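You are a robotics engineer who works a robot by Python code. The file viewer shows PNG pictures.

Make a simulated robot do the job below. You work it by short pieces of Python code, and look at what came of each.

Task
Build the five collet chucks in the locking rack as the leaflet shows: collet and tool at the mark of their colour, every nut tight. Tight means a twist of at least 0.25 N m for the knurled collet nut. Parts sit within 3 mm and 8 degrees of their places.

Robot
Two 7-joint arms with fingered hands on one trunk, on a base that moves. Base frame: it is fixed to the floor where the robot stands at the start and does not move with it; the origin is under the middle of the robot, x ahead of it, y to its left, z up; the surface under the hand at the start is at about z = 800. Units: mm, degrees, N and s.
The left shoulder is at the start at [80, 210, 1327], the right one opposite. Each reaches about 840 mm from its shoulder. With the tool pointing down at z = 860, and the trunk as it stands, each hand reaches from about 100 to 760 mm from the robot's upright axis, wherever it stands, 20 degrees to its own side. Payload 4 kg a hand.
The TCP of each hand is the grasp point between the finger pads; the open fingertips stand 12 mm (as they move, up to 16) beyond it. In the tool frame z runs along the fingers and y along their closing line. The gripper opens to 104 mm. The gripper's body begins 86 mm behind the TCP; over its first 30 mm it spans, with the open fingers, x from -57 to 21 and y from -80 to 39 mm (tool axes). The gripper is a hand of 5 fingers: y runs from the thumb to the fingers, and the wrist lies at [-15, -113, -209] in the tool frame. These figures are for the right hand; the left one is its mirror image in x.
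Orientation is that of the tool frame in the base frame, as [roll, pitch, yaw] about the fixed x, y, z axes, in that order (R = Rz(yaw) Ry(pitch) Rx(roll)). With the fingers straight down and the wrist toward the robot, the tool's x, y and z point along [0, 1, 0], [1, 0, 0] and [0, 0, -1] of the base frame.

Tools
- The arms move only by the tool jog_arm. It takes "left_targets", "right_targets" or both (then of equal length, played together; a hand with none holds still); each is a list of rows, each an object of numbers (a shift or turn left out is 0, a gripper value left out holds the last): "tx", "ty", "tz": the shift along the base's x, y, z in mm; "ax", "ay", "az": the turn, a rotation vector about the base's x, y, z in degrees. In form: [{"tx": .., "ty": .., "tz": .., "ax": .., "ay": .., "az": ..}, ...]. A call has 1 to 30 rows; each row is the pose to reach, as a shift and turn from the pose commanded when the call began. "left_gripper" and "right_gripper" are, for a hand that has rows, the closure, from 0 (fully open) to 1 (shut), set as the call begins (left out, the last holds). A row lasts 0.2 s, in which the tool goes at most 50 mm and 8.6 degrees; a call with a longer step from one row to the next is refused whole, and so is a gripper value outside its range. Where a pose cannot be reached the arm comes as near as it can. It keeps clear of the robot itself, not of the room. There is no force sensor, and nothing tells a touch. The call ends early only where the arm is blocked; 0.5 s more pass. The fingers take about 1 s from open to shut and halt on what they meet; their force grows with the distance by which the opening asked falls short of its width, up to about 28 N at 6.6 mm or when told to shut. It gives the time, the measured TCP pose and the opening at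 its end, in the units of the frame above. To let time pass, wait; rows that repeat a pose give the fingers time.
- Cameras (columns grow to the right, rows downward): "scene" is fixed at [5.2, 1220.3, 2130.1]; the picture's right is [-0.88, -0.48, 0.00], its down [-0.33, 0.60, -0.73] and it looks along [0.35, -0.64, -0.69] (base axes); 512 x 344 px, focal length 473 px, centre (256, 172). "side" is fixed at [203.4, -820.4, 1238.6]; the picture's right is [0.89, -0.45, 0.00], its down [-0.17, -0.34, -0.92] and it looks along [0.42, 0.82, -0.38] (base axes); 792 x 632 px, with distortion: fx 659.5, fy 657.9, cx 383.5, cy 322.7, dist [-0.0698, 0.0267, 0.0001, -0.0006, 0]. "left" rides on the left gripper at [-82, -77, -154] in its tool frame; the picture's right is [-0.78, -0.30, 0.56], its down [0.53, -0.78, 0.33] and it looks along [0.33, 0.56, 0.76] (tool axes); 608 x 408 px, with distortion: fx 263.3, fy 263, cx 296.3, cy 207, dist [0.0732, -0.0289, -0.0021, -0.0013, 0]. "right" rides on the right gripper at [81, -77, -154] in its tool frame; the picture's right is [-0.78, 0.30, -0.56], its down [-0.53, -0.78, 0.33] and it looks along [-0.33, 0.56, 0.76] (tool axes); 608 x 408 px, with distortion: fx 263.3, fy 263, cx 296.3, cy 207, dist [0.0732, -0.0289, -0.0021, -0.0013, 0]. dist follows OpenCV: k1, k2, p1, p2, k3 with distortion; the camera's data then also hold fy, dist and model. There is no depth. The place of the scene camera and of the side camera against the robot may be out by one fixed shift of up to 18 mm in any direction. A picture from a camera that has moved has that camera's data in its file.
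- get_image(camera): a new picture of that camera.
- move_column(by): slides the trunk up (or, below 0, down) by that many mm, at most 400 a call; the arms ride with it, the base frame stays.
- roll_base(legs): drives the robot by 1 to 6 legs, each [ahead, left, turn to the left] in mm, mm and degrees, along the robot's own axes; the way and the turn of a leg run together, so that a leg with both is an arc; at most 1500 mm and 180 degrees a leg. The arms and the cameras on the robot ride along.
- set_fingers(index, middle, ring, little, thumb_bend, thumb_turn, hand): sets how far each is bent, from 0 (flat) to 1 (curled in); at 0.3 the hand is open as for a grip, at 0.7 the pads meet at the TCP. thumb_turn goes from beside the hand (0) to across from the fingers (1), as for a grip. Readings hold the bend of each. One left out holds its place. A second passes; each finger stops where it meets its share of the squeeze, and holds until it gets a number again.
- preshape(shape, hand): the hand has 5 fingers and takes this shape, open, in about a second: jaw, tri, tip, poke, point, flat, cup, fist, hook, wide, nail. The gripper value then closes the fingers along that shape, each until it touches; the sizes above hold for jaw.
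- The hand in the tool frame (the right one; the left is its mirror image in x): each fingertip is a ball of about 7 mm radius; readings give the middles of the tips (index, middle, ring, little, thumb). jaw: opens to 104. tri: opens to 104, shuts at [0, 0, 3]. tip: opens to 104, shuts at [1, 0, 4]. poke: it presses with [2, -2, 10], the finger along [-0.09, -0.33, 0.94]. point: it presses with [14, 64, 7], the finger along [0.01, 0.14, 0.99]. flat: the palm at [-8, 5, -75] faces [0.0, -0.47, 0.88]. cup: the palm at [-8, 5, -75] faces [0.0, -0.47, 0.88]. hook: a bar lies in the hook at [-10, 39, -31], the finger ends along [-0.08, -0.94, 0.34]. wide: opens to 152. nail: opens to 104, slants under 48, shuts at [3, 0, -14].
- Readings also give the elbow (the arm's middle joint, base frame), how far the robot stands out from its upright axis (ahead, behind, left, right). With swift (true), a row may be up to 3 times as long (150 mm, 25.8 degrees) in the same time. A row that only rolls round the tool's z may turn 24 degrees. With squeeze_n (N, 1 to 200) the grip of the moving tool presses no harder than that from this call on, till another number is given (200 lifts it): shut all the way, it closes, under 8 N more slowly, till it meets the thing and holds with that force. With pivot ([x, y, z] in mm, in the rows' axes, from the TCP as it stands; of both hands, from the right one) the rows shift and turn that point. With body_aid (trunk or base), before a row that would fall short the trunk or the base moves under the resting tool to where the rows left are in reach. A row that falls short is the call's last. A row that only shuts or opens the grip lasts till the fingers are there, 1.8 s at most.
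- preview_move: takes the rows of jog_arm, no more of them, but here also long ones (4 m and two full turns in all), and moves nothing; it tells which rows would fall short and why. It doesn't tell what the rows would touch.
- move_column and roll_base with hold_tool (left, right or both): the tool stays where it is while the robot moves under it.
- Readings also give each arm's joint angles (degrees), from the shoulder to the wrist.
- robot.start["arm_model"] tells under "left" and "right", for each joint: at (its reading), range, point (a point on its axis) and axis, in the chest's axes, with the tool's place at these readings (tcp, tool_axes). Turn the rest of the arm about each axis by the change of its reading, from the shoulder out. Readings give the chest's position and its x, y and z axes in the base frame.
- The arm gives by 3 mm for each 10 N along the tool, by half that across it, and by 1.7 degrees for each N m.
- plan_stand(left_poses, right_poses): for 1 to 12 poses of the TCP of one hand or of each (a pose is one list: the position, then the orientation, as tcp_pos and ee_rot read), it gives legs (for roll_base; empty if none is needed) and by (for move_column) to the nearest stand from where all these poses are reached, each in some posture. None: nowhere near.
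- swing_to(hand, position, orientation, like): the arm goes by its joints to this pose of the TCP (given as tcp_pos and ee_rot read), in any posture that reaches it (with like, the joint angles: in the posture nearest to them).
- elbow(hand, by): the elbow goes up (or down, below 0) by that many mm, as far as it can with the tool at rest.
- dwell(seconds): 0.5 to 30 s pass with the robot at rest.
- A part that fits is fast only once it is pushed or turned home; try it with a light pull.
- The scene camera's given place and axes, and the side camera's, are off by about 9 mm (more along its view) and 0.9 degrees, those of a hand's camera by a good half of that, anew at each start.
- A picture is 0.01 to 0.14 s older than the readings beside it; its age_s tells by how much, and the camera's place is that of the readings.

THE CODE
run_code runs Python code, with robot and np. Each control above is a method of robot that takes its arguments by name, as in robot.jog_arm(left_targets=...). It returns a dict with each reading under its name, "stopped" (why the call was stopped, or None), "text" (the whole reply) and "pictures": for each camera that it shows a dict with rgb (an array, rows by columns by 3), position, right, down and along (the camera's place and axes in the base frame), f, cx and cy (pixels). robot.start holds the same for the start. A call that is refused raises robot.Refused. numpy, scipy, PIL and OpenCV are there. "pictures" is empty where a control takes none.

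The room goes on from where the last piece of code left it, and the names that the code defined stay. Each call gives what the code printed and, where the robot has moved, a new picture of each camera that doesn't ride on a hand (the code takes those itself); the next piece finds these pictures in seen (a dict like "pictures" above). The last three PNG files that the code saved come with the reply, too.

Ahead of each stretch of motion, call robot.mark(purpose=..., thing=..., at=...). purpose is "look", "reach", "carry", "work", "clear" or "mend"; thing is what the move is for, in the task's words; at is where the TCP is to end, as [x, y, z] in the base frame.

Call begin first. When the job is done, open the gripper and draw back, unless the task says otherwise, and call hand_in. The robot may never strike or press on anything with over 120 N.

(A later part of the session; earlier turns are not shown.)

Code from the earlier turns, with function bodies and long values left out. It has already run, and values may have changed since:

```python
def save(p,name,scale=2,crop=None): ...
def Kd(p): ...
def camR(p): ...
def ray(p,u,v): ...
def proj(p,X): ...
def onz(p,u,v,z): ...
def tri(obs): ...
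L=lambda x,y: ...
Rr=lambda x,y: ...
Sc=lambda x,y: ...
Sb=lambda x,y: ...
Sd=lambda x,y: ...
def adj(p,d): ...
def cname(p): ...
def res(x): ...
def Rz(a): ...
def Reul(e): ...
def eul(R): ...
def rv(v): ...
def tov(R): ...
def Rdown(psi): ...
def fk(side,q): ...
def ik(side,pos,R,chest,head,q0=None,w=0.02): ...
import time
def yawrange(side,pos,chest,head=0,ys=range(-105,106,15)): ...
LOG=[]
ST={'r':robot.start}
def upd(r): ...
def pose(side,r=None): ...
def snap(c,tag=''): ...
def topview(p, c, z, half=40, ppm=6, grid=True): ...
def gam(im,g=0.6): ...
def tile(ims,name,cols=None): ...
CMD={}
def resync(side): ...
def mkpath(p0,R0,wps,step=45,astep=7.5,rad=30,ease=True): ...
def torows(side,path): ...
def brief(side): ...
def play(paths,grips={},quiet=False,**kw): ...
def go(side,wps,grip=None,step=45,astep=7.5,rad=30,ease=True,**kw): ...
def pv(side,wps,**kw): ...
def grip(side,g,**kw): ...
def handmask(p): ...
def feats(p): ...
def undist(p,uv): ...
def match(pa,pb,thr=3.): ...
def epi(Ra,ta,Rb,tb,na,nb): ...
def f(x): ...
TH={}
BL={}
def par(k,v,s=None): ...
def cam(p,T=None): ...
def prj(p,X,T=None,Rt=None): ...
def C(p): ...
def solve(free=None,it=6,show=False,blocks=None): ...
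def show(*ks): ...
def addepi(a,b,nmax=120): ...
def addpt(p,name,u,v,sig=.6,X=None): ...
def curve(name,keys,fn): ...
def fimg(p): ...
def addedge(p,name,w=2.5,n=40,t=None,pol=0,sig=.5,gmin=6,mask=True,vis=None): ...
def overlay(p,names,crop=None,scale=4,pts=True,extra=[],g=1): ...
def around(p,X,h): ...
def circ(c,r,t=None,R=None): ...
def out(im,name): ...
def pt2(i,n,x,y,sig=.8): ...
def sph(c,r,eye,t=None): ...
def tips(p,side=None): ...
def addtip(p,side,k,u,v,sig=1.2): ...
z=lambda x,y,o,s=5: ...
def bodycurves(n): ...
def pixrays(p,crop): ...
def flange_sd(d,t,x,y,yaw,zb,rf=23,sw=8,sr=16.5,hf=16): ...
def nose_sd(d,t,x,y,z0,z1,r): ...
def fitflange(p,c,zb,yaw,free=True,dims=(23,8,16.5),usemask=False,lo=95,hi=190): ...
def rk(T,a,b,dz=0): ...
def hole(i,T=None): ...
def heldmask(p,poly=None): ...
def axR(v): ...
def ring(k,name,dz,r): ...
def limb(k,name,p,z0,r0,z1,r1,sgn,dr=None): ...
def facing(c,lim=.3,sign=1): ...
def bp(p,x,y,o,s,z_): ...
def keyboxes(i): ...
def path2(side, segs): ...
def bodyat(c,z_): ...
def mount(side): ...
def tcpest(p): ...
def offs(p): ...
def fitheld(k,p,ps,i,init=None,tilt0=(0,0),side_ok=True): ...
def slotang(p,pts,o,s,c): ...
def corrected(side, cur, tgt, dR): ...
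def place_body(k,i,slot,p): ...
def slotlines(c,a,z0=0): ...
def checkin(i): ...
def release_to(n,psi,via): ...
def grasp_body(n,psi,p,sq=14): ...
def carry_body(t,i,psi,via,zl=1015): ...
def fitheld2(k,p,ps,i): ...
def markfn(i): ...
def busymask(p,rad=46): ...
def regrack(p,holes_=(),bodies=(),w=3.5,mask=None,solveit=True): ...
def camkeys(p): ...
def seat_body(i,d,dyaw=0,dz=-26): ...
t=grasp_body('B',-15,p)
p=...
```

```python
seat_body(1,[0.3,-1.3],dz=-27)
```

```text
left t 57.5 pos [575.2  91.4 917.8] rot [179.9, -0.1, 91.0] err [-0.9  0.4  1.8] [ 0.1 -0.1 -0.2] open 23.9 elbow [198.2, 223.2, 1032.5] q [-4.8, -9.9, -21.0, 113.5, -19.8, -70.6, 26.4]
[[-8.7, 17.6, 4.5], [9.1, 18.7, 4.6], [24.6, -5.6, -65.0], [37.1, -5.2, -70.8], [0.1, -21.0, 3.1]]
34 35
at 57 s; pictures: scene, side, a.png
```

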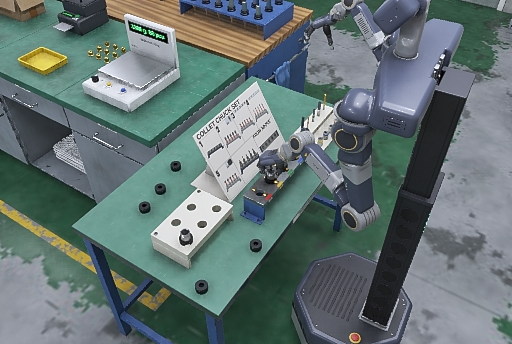

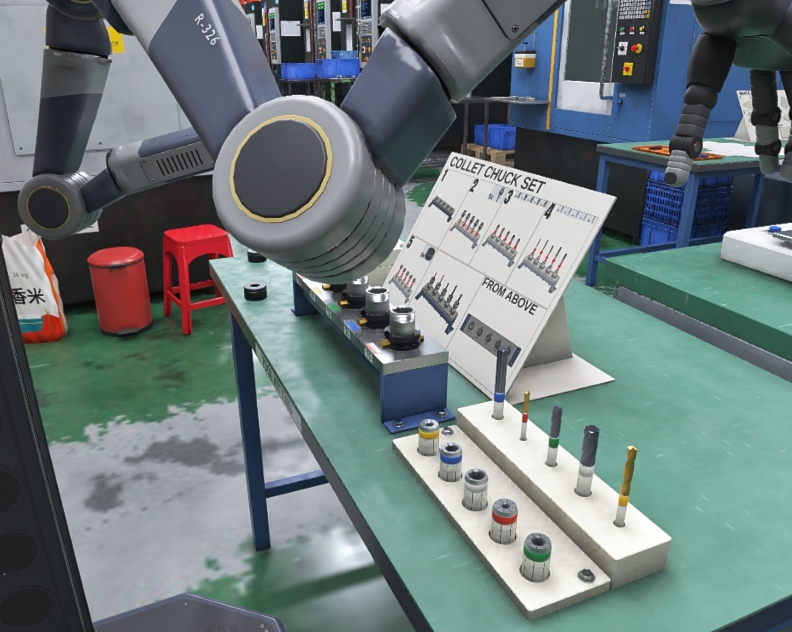

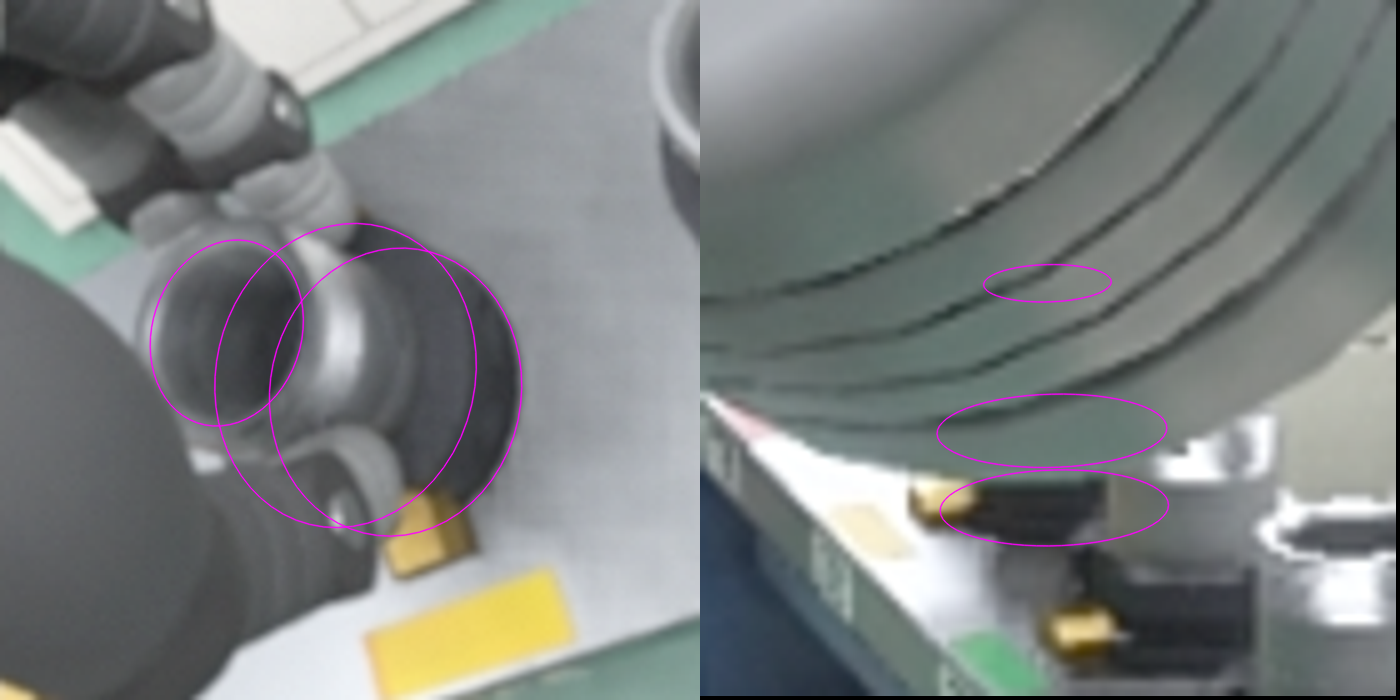

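```python
p,sl=release_to('C',-45,[630,290,985])
```

```text
left t 62.7 pos [688.6 478.5 971.1] rot [-179.9, 0.2, 44.7] err [-0.8  1.   1.1] [-0.1  0.2 -0.3] open 56.0 elbow [423.1, 354.3, 1108.3] q [43.0, 48.1, 6.0, 51.8, 33.1, -99.7, -86.4]
36
bC [689.31, 476.55, -45.0] +- [0.16, 0.19, 20.0]
pp36 [0.19, 0.48, -0.42, 0.01, 0.0, 0.01] +- [0.46, 0.33, 0.68, 0.06, 0.06, 0.06]
C [687.5 478.7 -42.7  22.4   6.7] [-1.6  1.5  1.4]
at 63 s; pictures: scene, side, b.png
```

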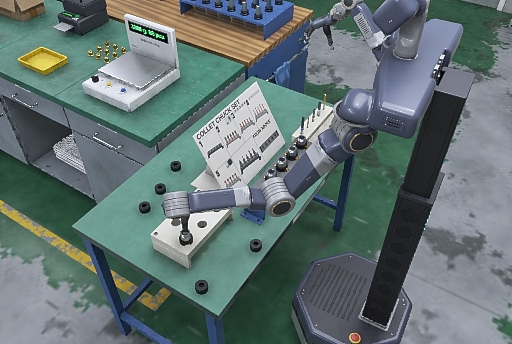

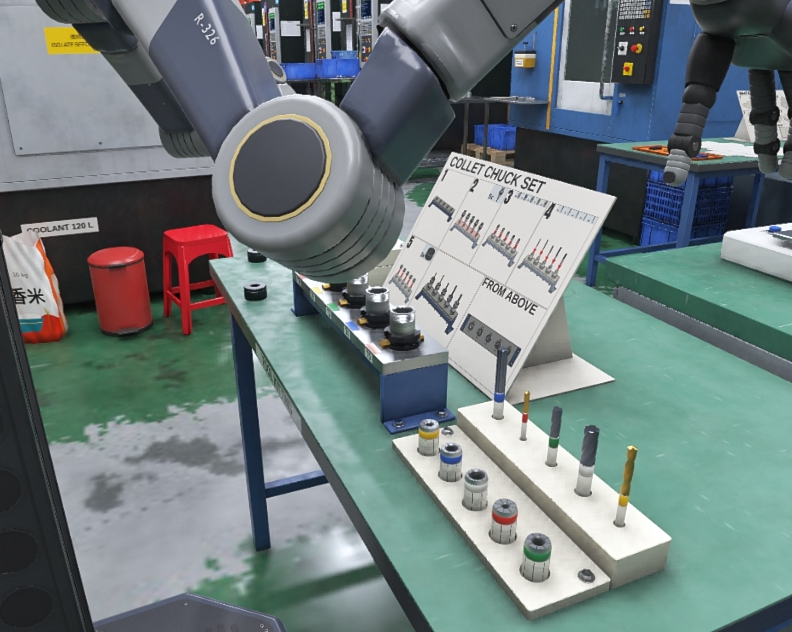

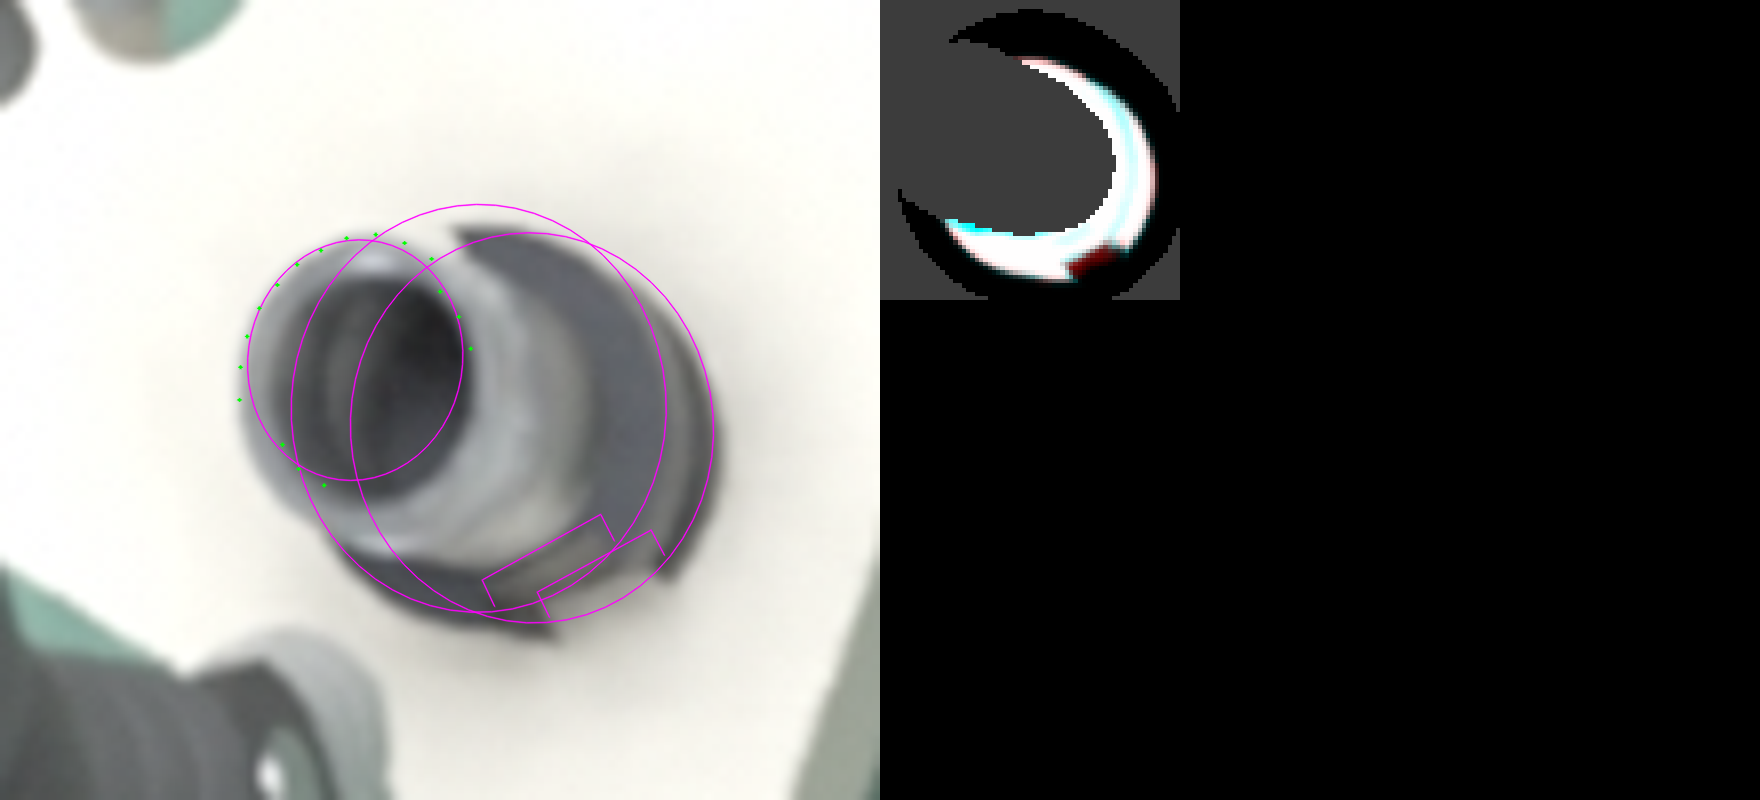

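```python
BL.pop(('e',36,'bC_bore'))
def tcpcam(p):
    side=p['cam']; m,Rm,_=mount(side)
    e=TH.get('pp%d'%p['id'],np.zeros(6)); R=rv(e[3:])@camR(p)@Rm.T; return p['position']+e[:3]-R@m,R
print(mount('left'),tcpcam(p)[0],pose('left')[0],CMD['left'][0])
R=Rdown(-45);t=CMD['left'][0]+np.array([687.5,478.7,912.3])-0.5*R[:,1]-tcpcam(p)[0];print(t)
go('left',[(t+[0,0,35],R),(t,R)],step=30)
r=grip('left',1.0,squeeze_n=14);print(r['left_fingertips'])
if 17<ST['r']['left_opening']<30:
    p,ps=carry_body(t,0,-45+42.7-3.75,[630,310,1015]);print(p['id'],ps['id'])
    regrack(p,holes_=())
    c=fitheld2('hC',p,ps,0)
```

```text
(array([ -81.5,  -77.5, -153.3]), array([[-0.8,  0.5,  0.3],
       [-0.3, -0.8,  0.6],
       [ 0.6,  0.3,  0.8]]), array([0.8, 0.9, 0.8])) [687.  479.5 971.7] [688.6 478.5 971.1] [689.4 477.5 970. ]
[689.5 477.  910.6]
left t 63.8 pos [687.6 476.7 912.4] rot [-179.9, 0.2, 44.7] err [-1.9 -0.3  1.8] [-0.1  0.2 -0.3] open 56.0 elbow [415.0, 347.5, 1104.2] q [43.2, 45.7, 5.9, 44.5, 32.8, -91.7, -92.0]
left t 66.6 pos [688.  476.7 912.6] rot [-180.0, 0.2, 44.7] err [-1.5 -0.3  2. ] [-0.1  0.1 -0.3] open 23.5 elbow [411.7, 347.2, 1103.2] q [43.2, 45.8, 5.9, 44.4, 32.8, -91.7, -92.0]
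[[-9.4, 16.8, 4.5], [7.8, 18.7, 3.7], [25.5, -5.5, -64.1], [36.1, -6.4, -70.6], [-0.9, -21.3, 3.0]]
left t 69.9 pos [580.3 169.9 946. ] rot [-179.9, 0.0, 83.7] err [-0.6 -0.4  3. ] [ 0.   0.1 -0.2] open 21.7 elbow [193.2, 206.8, 1036.0] q [5.1, -10.9, -7.6, 120.5, 1.3, -72.7, -4.4]
[[-8.7, 16.5, 4.0], [9.2, 19.1, 5.4], [25.2, -4.6, -66.5], [36.9, -6.1, -70.2], [0.7, -19.1, 2.7]]
37 38
reg 37 [14, 20, 14, 0, 18, 0, 0] [-0.31, 0.7, 0.15, 0.03, 0.0, -0.09] [0.23, 0.24, 0.34, 0.06, 0.06, 0.04]
held [579.2 170.6 958.5   2.2   1. ] flange bottom [578.5 172.4 912.5] hole [579.7 170.7 884.9] tcp [580.2 170.3 946.1] offs [-0.8  0.   3.1]
at 70 s; pictures: scene, side, a.png
```

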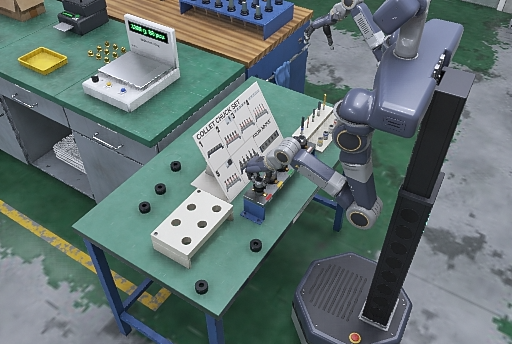

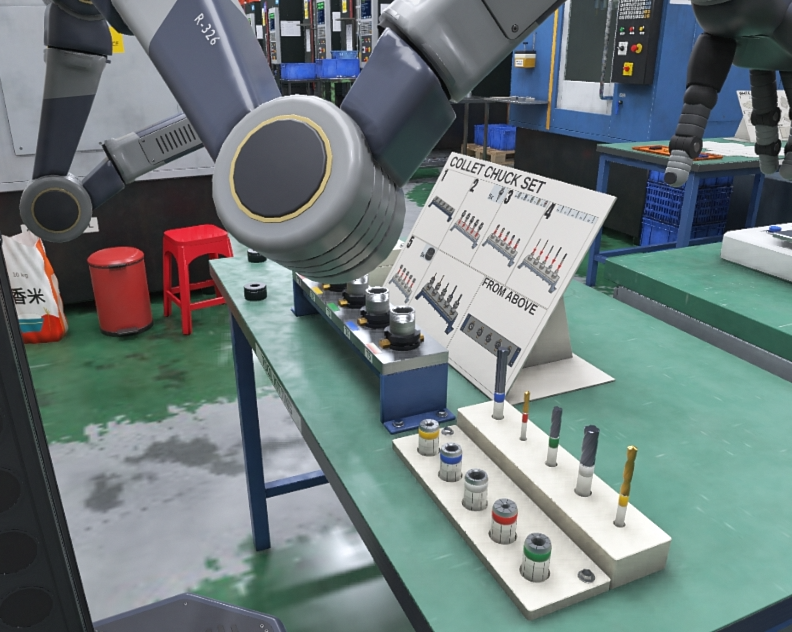

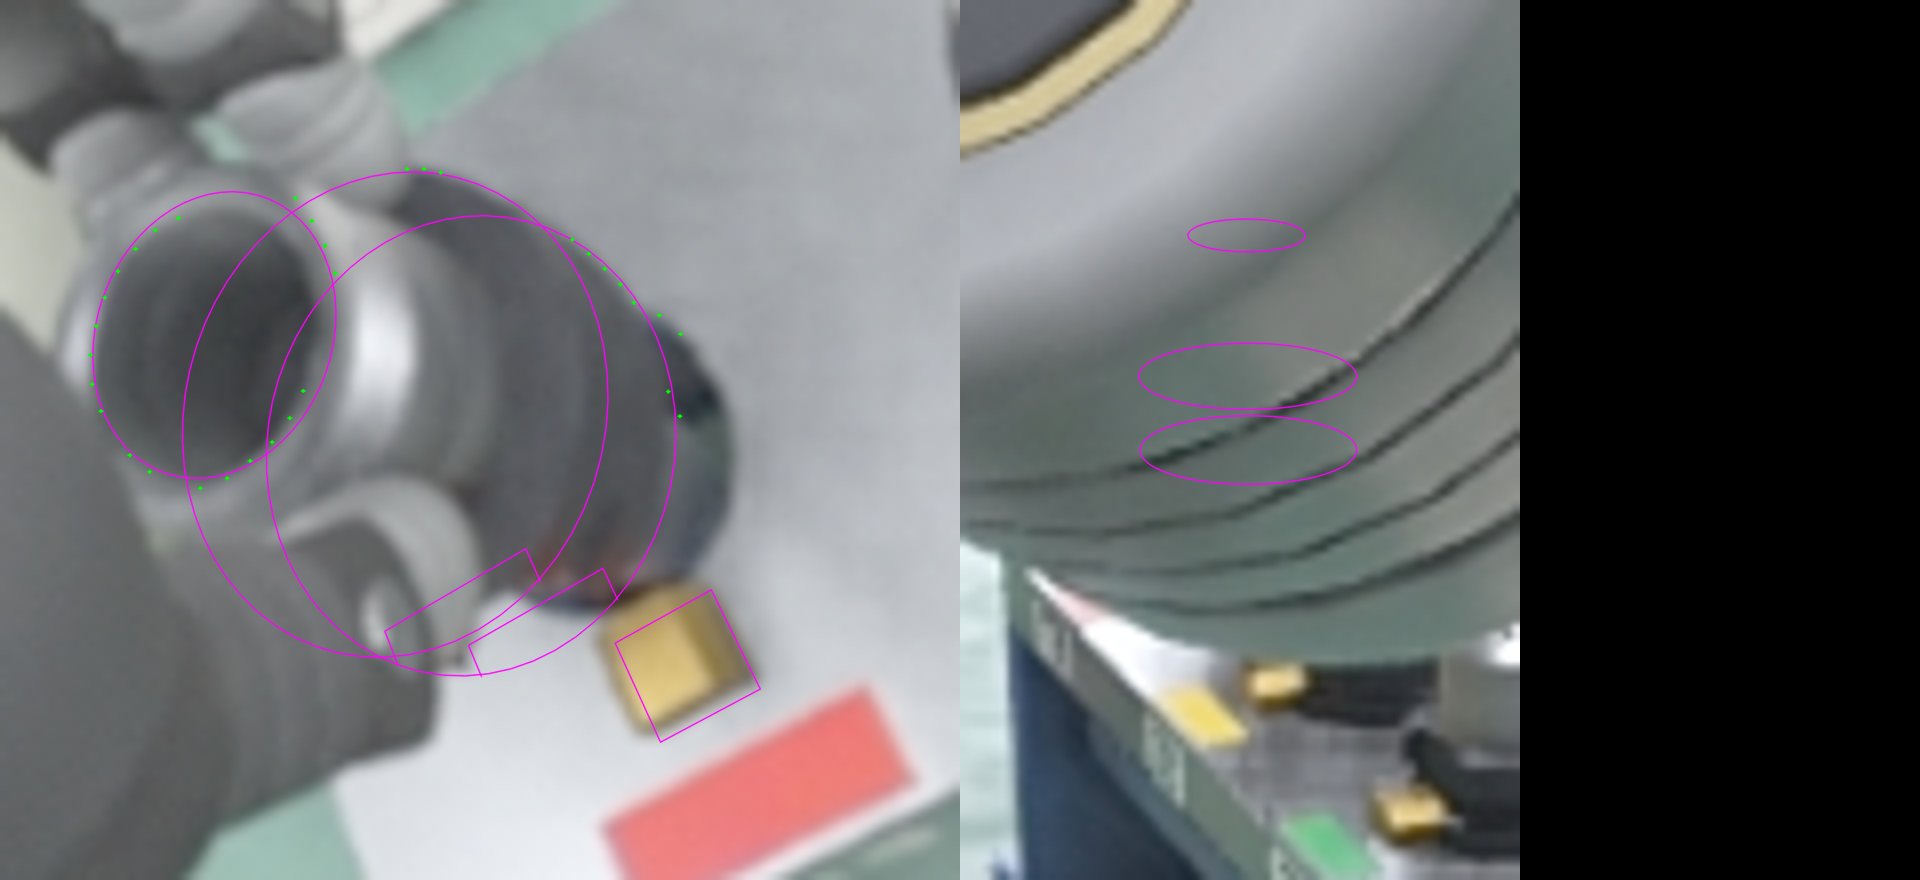

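```python
seat_body(0,[0.8,-1.2],dyaw=1.5,dz=-28.5)
```

```text
left t 71.2 pos [578.8 167.8 919.9] rot [179.9, 0.0, 85.0] err [-2.9 -1.3  5.4] [-0.  -0.1 -0.4] open 22.2 elbow [181.7, 204.1, 1038.5] q [4.9, -13.1, -8.0, 116.6, -0.2, -66.4, -2.6]
[[-8.7, 16.5, 4.0], [9.5, 19.0, 4.4], [25.2, -4.6, -66.5], [36.9, -6.1, -70.2], [0.7, -19.1, 2.7]]
39 40
at 71 s; pictures: scene, side, a.png
```

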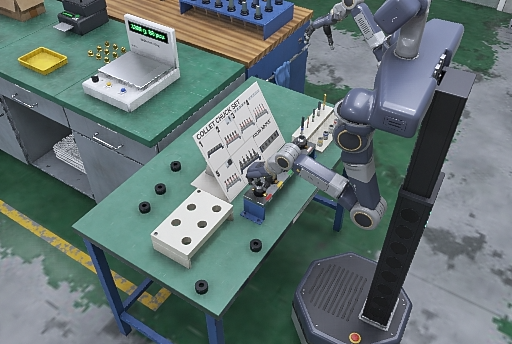

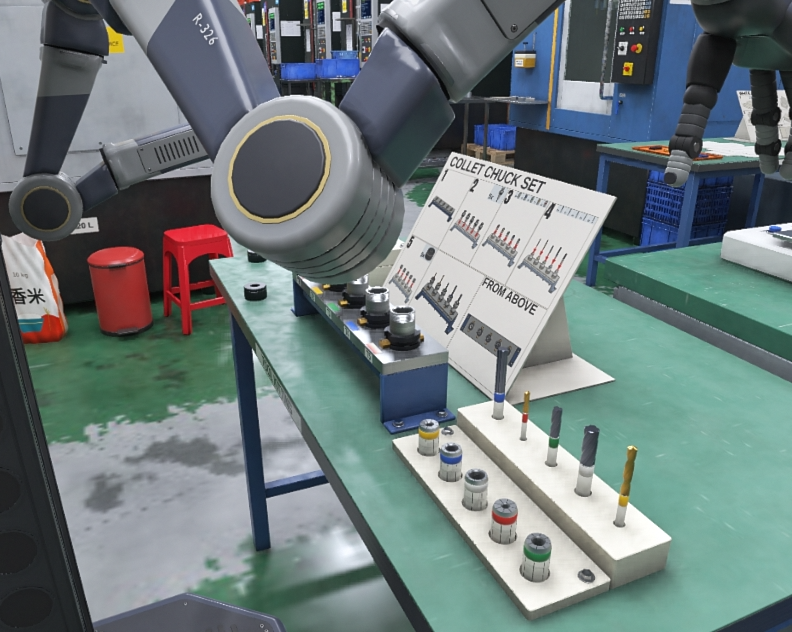

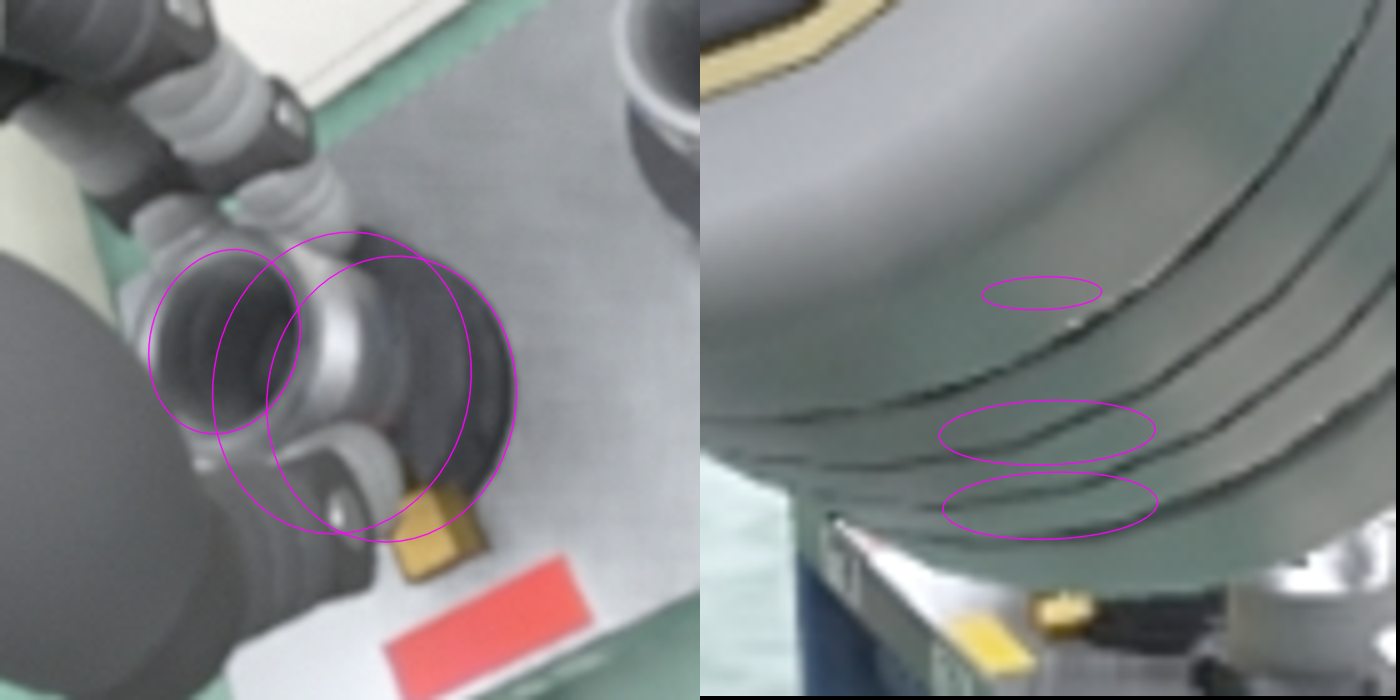

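```python
for i in (11,18,20,22,24,29,34,39): regrack(LOG[i])
for k in [k for k in BL if k[0]=='e' and k[2][0]=='h' and k[2][1] in 'ABCDE']: BL.pop(k)
t0=time.time();solve(it=4,show=True);print(time.time()-t0)
show('he_left','he_right','he_side','rk','rk2','mk','bd',*['p_c'+c for c in 'ybwrg'],*['p_tt'+c for c in 'brgwy'],*['p_tb'+c for c in 'brgwy'],'p_trayFL','p_trayFR','p_blockFL','p_blockBR')
save(LOG[3],'a.png',10,(470,485,570,600))
save(LOG[9],'b.png',7,(470,160,608,270))
save(LOG[27],'c.png',9,(200,10,340,110))
```

```text
reg 11 [0, 0, 13, 12, 11, 0, 10] [-0.78, -0.73, -0.04, -0.0, 0.01, -0.04] [0.24, 0.23, 0.33, 0.06, 0.06, 0.04]
reg 18 [0, 6, 14, 11, 19, 0, 10] [-0.36, 0.17, 0.49, 0.03, -0.01, -0.08] [0.21, 0.23, 0.22, 0.05, 0.06, 0.03]
reg 20 [0, 0, 17, 18, 18, 0, 8] [0.43, 0.12, -0.31, 0.05, -0.01, -0.03] [0.21, 0.22, 0.21, 0.05, 0.06, 0.04]
reg 22 [0, 0, 16, 14, 17, 0, 10] [-0.45, -0.13, 0.16, 0.03, -0.0, -0.13] [0.21, 0.24, 0.22, 0.05, 0.06, 0.04]
reg 24 [0, 0, 14, 10, 18, 0, 10] [0.18, 1.0, -0.15, 0.03, -0.01, -0.05] [0.21, 0.24, 0.22, 0.05, 0.06, 0.04]
reg 29 [14, 12, 10, 20, 24, 0, 0] [-0.04, 0.4, -0.94, 0.0, -0.0, -0.09] [0.2, 0.21, 0.25, 0.05, 0.06, 0.03]
reg 34 [6, 7, 20, 7, 20, 3, 0] [-0.23, -0.13, 0.53, 0.01, -0.0, -0.03] [0.2, 0.2, 0.19, 0.05, 0.06, 0.03]
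reg 39 [8, 20, 12, 0, 15, 0, 0] [-0.05, -0.0, 0.18, 0.01, -0.0, -0.06] [0.21, 0.22, 0.28, 0.06, 0.06, 0.04]
median res 0.25 n 316 last step 0.008
3.594283103942871
he_left [-6.1, -2.14, 2.39, -0.22, -0.36, -0.22] +- [0.46, 0.46, 0.8, 0.07, 0.06, 0.05]
he_right [4.81, -1.59, -4.86, -0.31, -0.27, -0.13] +- [1.19, 1.2, 1.32, 0.19, 0.19, 0.11]
he_side [-7.92, 5.61, 7.14, -0.02, -0.22, 0.11] +- [1.01, 1.0, 1.42, 0.07, 0.07, 0.13]
rk [569.71, 14.8, 884.91, -3.72, 78.08, 16.4] +- [0.49, 0.46, 0.72, 0.05, 0.07, 0.04]
rk2 [-44.55, 44.38, 199.69, -199.3] +- [0.1, 0.15, 0.21, 0.2]
mk [-43.68, -33.07, 15.93] +- [2.0, 0.1, 0.03]
bd [925.77, 12.37, 16.0, 23.0, 16.0, 46.0] +- [0.82, 0.05, 1.0, 1.0, 0.5, 1.5]
p_cy [526.0, -269.38, 845.37] +- [0.79, 0.75, 1.26]
p_cb [522.32, -321.41, 846.31] +- [0.78, 0.74, 1.19]
p_cw [519.9, -372.54, 844.97] +- [0.92, 0.9, 1.37]
p_cr [516.3, -424.6, 844.98] +- [0.94, 0.91, 1.34]
p_cg [512.94, -475.84, 844.45] +- [0.98, 0.9, 1.33]
p_ttb [615.54, -275.73, 922.35] +- [0.95, 0.74, 1.3]
p_ttr [612.46, -327.03, 892.38] +- [0.82, 0.7, 1.12]
p_ttg [609.33, -378.68, 900.25] +- [0.8, 0.69, 1.06]
p_ttw [606.08, -430.64, 905.26] +- [0.96, 0.84, 1.23]
p_tty [602.17, -482.26, 915.46] +- [0.97, 0.84, 1.15]
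p_tbb [616.31, -274.6, 833.78] +- [1.03, 0.84, 1.42]
p_tbr [613.21, -326.84, 833.51] +- [0.98, 0.8, 1.33]
p_tbg [609.25, -379.2, 833.66] +- [0.95, 0.79, 1.26]
p_tbw [605.95, -430.75, 833.12] +- [0.95, 0.82, 1.23]
p_tby [602.74, -482.85, 833.31] +- [1.73, 1.33, 1.91]
p_trayFL [499.45, -232.27, 810.88] +- [0.79, 0.83, 1.43]
p_trayFR [481.69, -509.55, 810.35] +- [1.27, 1.16, 1.79]
p_blockFL [585.54, -236.81, 832.09] +- [1.56, 1.66, 2.01]
p_blockBR [629.99, -519.17, 831.74] +- [1.29, 1.01, 1.5]
at 71 s; pictures: a.png, b.png, c.png
```

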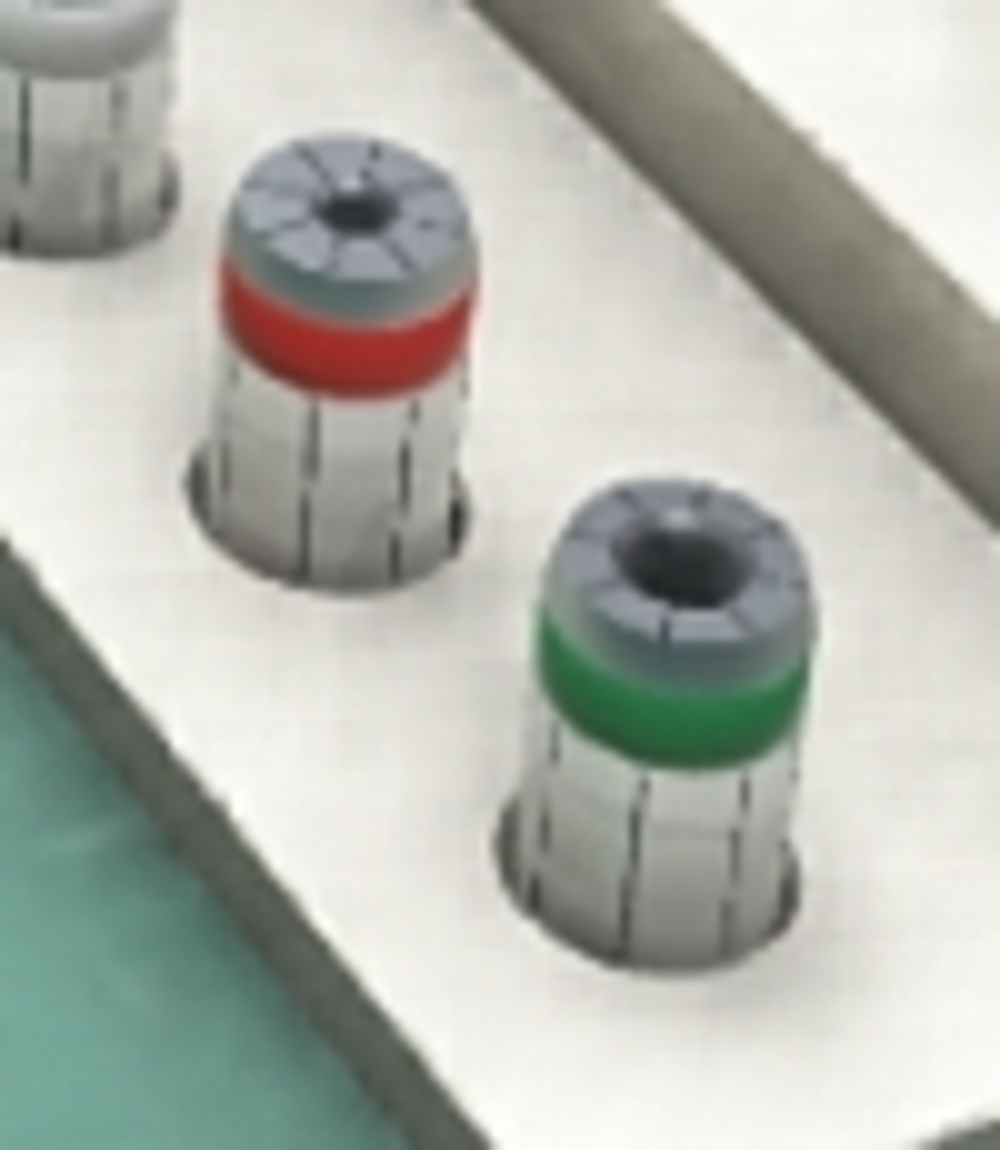

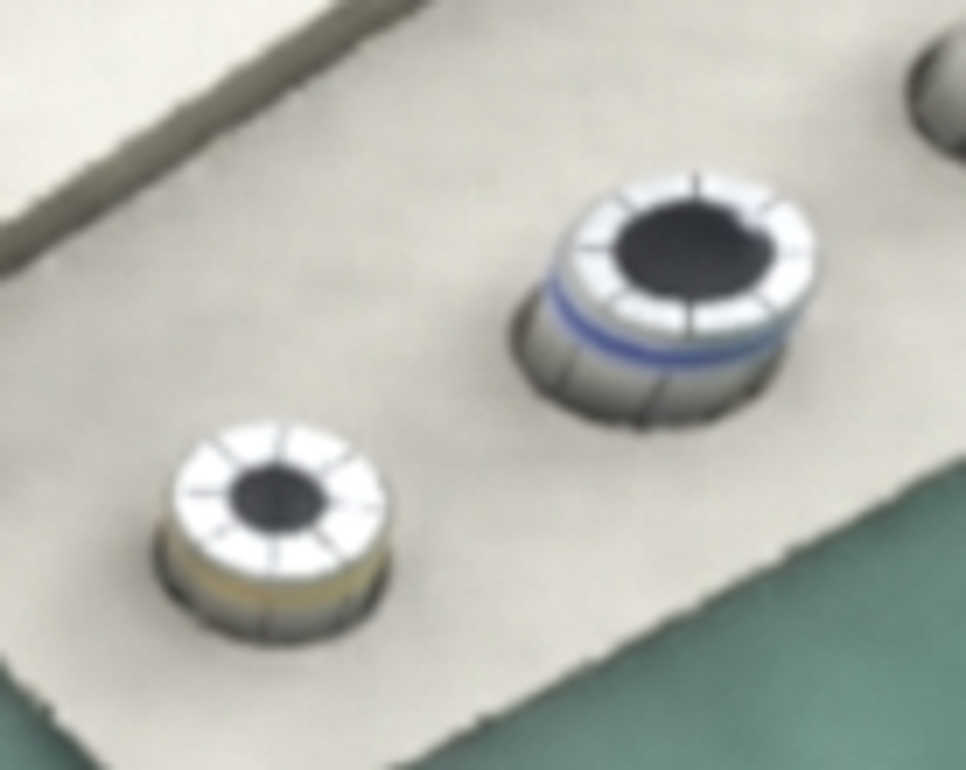

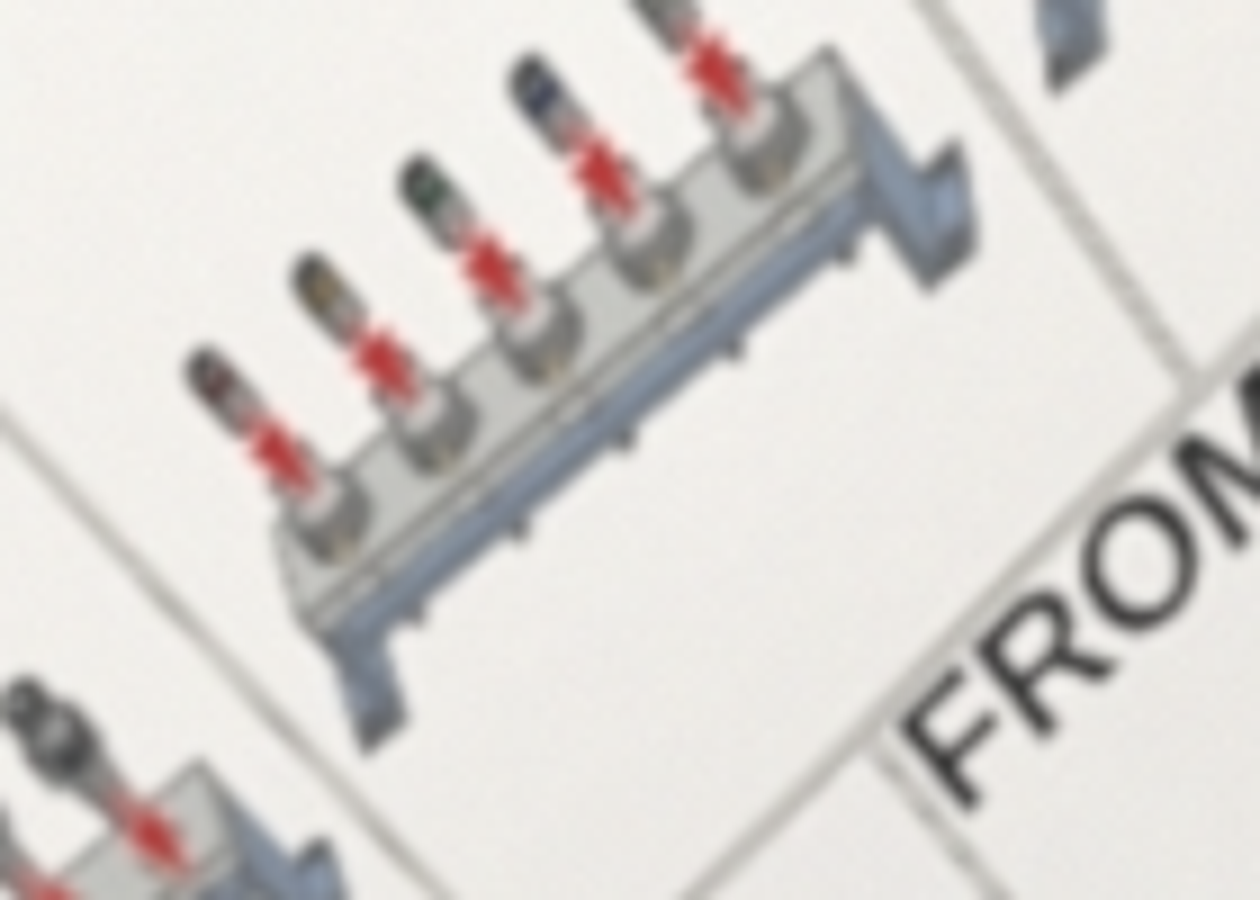

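```python
e,R=CMD['left']
robot.mark(purpose='clear',thing='chuck body',at=[560,500,1000])
grip('left',0.4,quiet=True)
resync('right')
robot.mark(purpose='reach',thing='red collet',at=[516,-424,842])
r=upd(robot.preshape(shape='tri',hand='right'))
wl=[([e[0],e[1],990],None),([560,500,1000],Rdown(0))]
wr=[([535,-432,1000],None),([516,-424.5,893],Rdown(-4))]
pv('right',wr)
r=play({'left':mkpath(*CMD['left'],wl),'right':mkpath(*CMD['right'],wr,step=35)},{'right':0.58})
print(r['right_fingertips'])
pr=snap('right','red hover');pl=snap('left','park');ps=snap('side');print(pr['id'],pl['id'],ps['id'])
save(pr,'r.png');save(pl,'l.png')
```

```text
every row is in reach
right fingertips at the last pose, as now bent (base frame): [[573.0, -419.0, 892.0], [573.0, -437.0, 891.0], [506.0, -448.0, 947.0], [503.0, -459.0, 951.0], [456.0, -420.0, 893.0]]
left t 77.1 pos [558.6 500.1 998.7] rot [-180.0, -0.1, 89.8] err [-1.4  0.1 -1.3] [ 0.1 -0.  -0.2] open 62.4 elbow [354.1, 278.7, 1048.5] q [41.6, 24.9, 23.5, 96.1, 23.8, -101.1, -56.5]
right t 77.1 pos [ 516.6 -423.9  896.4] rot [-180.0, -0.1, 86.1] err [0.6 0.6 3.4] [ 0.1 -0.   0.1] open 44.7 elbow [256.5, -177.6, 1028.5] q [93.1, -2.9, -32.6, 103.3, 29.3, -80.1, -56.6]
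[[8.2, 28.6, 4.4], [-7.1, 29.4, 2.6], [-25.5, -6.7, -55.4], [-36.5, -6.9, -62.7], [0.0, -28.9, 3.1]]
41 42 43
at 77 s; pictures: scene, side, r.png, l.png
```

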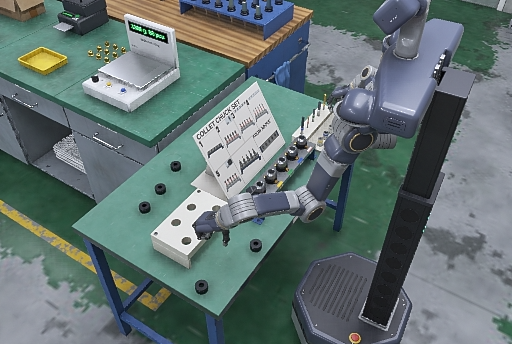

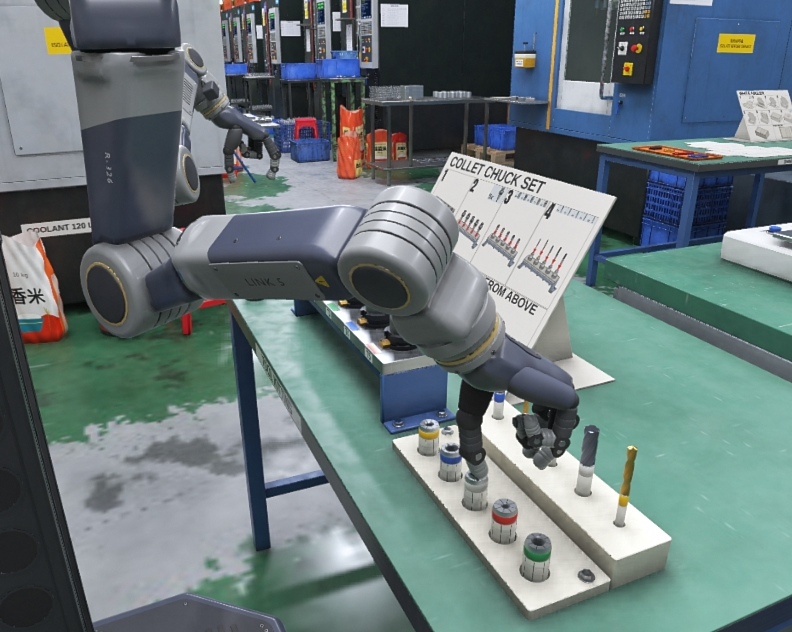

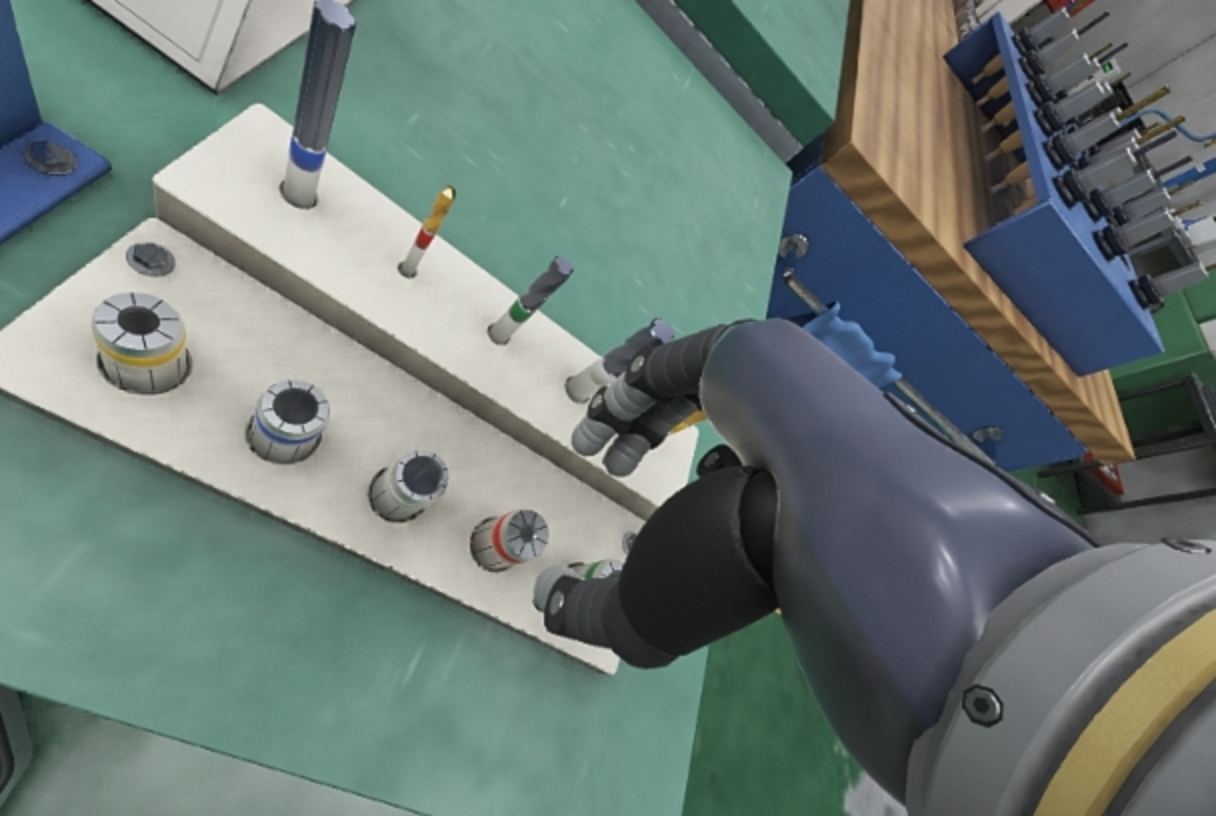

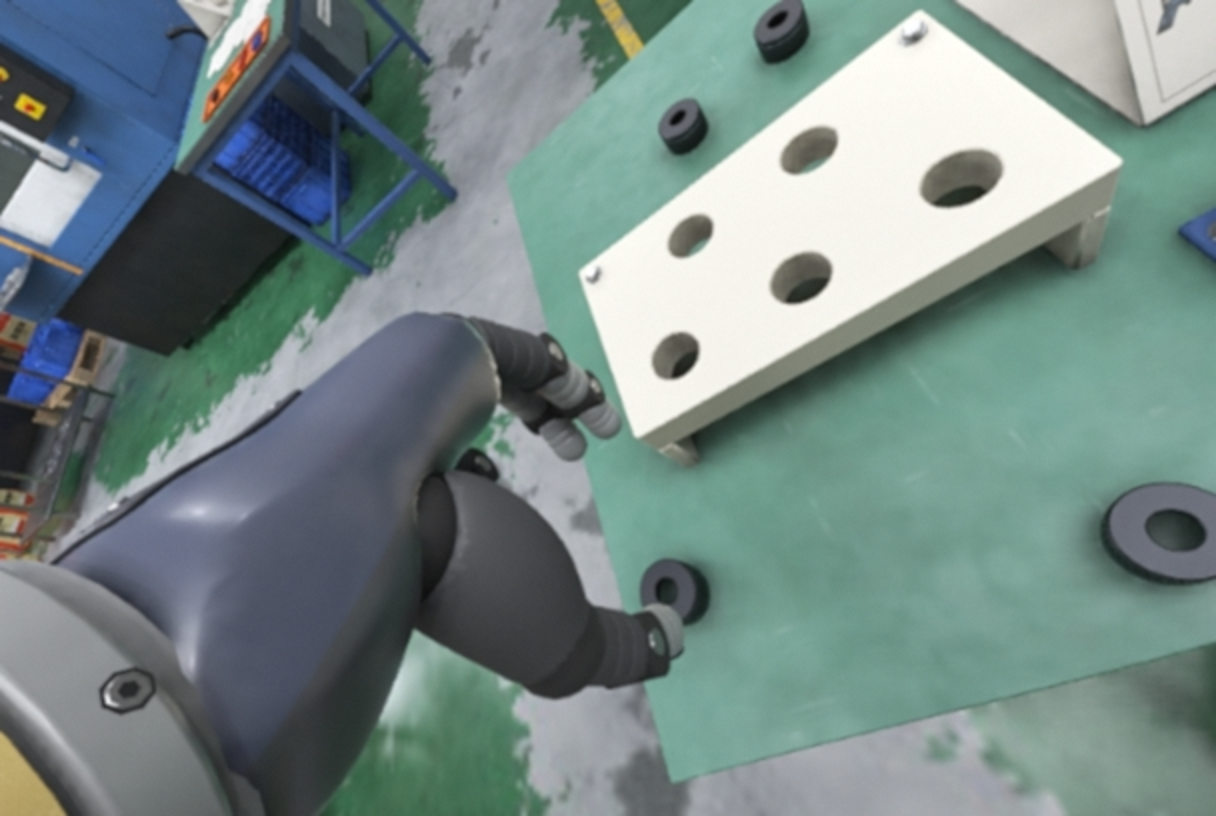

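```python
for b in (1,5): print(addepi(41,b))
for b in (0,4,6): print(addepi(42,b))
for n,x,y in [('cy',139,320),('cb',295,406),('cw',423,474),('cr',527,533),('ttb',335,12),('ttr',449,191),('ttg',562,265),('tbr',407,269),('tbg',499,332),('tbb',299,193),('blockFL',153,178),('screw2',50,157),('tableBR',789,165)]: pt2(41,n,x,y)
for n,x,y in [('n4',779,19),('n5',680,117),('n1',1175,530),('n2',668,590),('standFR',1123,161),('standBR',922,10),('standFL',637,437)]: pt2(42,n,x,y)
solve(it=3,show=True)
par('cd',[845,11.3,4.5,12,811,12.5],[3,1,1,1,3,1])  # ztop, r, band top, band bottom, tray z, tray hole r
MR=dict(r=3.5,y=4.6,g=5.7,b=6.8,w=7.8)
for c in 'rygbw':
    k=par('c'+c,[*TH['p_c'+c][:2],MR[c]],[10,10,1])
    curve(k+'_m',[k,'cd'],lambda T,t,k=k:circ([*T[k][:2],T['cd'][0]],T[k][2],t))
    curve(k+'_b0',[k,'cd'],lambda T,t,k=k:circ([*T[k][:2],T['cd'][0]-T['cd'][2]],T['cd'][1],t))
    curve(k+'_b1',[k,'cd'],lambda T,t,k=k:circ([*T[k][:2],T['cd'][0]-T['cd'][3]],T['cd'][1],t))
    curve(k+'_h',[k,'cd'],lambda T,t,k=k:circ([*T[k][:2],T['cd'][4]],T['cd'][5],t))
def arc(p,c,lo,hi,n):
    e=cam(p)[1]-np.array([c[0],c[1],0]); return np.arctan2(e[1],e[0])/2/np.pi+np.linspace(lo,hi,n)
def colletedges(p,cs,w=1.5,mask=False):
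    for c in cs:
        k='c'+c
        if p['cam']!='side': addedge(p,k+'_m',w=w,n=16,pol=-1,mask=mask)
        if p['id'] not in(1,5,9):
            if c!='w':
                addedge(p,k+'_b0',w=w,t=arc(p,TH[k],-.17,.17,10),mask=mask);addedge(p,k+'_b1',w=w,t=arc(p,TH[k],-.17,.17,10),mask=mask)
        if p['id'] not in(5,): addedge(p,k+'_h',w=w,t=arc(p,TH[k],-.27,.27,16),pol=-1,mask=mask)
for rep in range(2):
    colletedges(LOG[41],'ybwr');colletedges(LOG[3],'ybwrg');colletedges(LOG[9],'yb');colletedges(LOG[1],'ybwrg');colletedges(LOG[5],'wrg')
    solve(it=3,show=True)
show('he_right','pp41','cd',*['c'+c for c in 'ybwrg'])
CN=['c'+c+s for c in 'rygbw' for s in('_m','_b0','_b1','_h')]
out(overlay(LOG[41],CN,(30,130,330,310),5),'a.png');out(overlay(LOG[3],CN,(405,410,570,595),6),'b.png')
```

```text
35
18
120
120
120
median res 0.26 n 328 last step 0.116
median res 0.25 n 349 last step 0.047
median res 0.26 n 349 last step 0.018
he_right [3.51, -1.25, -6.5, -0.29, -0.05, -0.18] +- [0.77, 0.78, 0.8, 0.12, 0.1, 0.07]
pp41 [-0.35, 0.41, -0.3, -0.01, 0.04, 0.06] +- [0.57, 0.56, 0.57, 0.05, 0.05, 0.04]
cd [844.92, 11.23, 4.89, 12.54, 811.32, 13.27] +- [0.74, 0.1, 0.29, 0.29, 0.75, 0.05]
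cy [526.42, -269.3, 5.05] +- [0.53, 0.46, 0.06]
cb [522.92, -321.26, 7.06] +- [0.54, 0.46, 0.06]
cw [519.47, -373.15, 8.01] +- [0.55, 0.47, 0.07]
cr [516.03, -425.03, 3.92] +- [0.57, 0.49, 0.08]
cg [512.68, -476.96, 5.73] +- [0.6, 0.52, 0.15]
at 77 s; pictures: a.png, b.png
```

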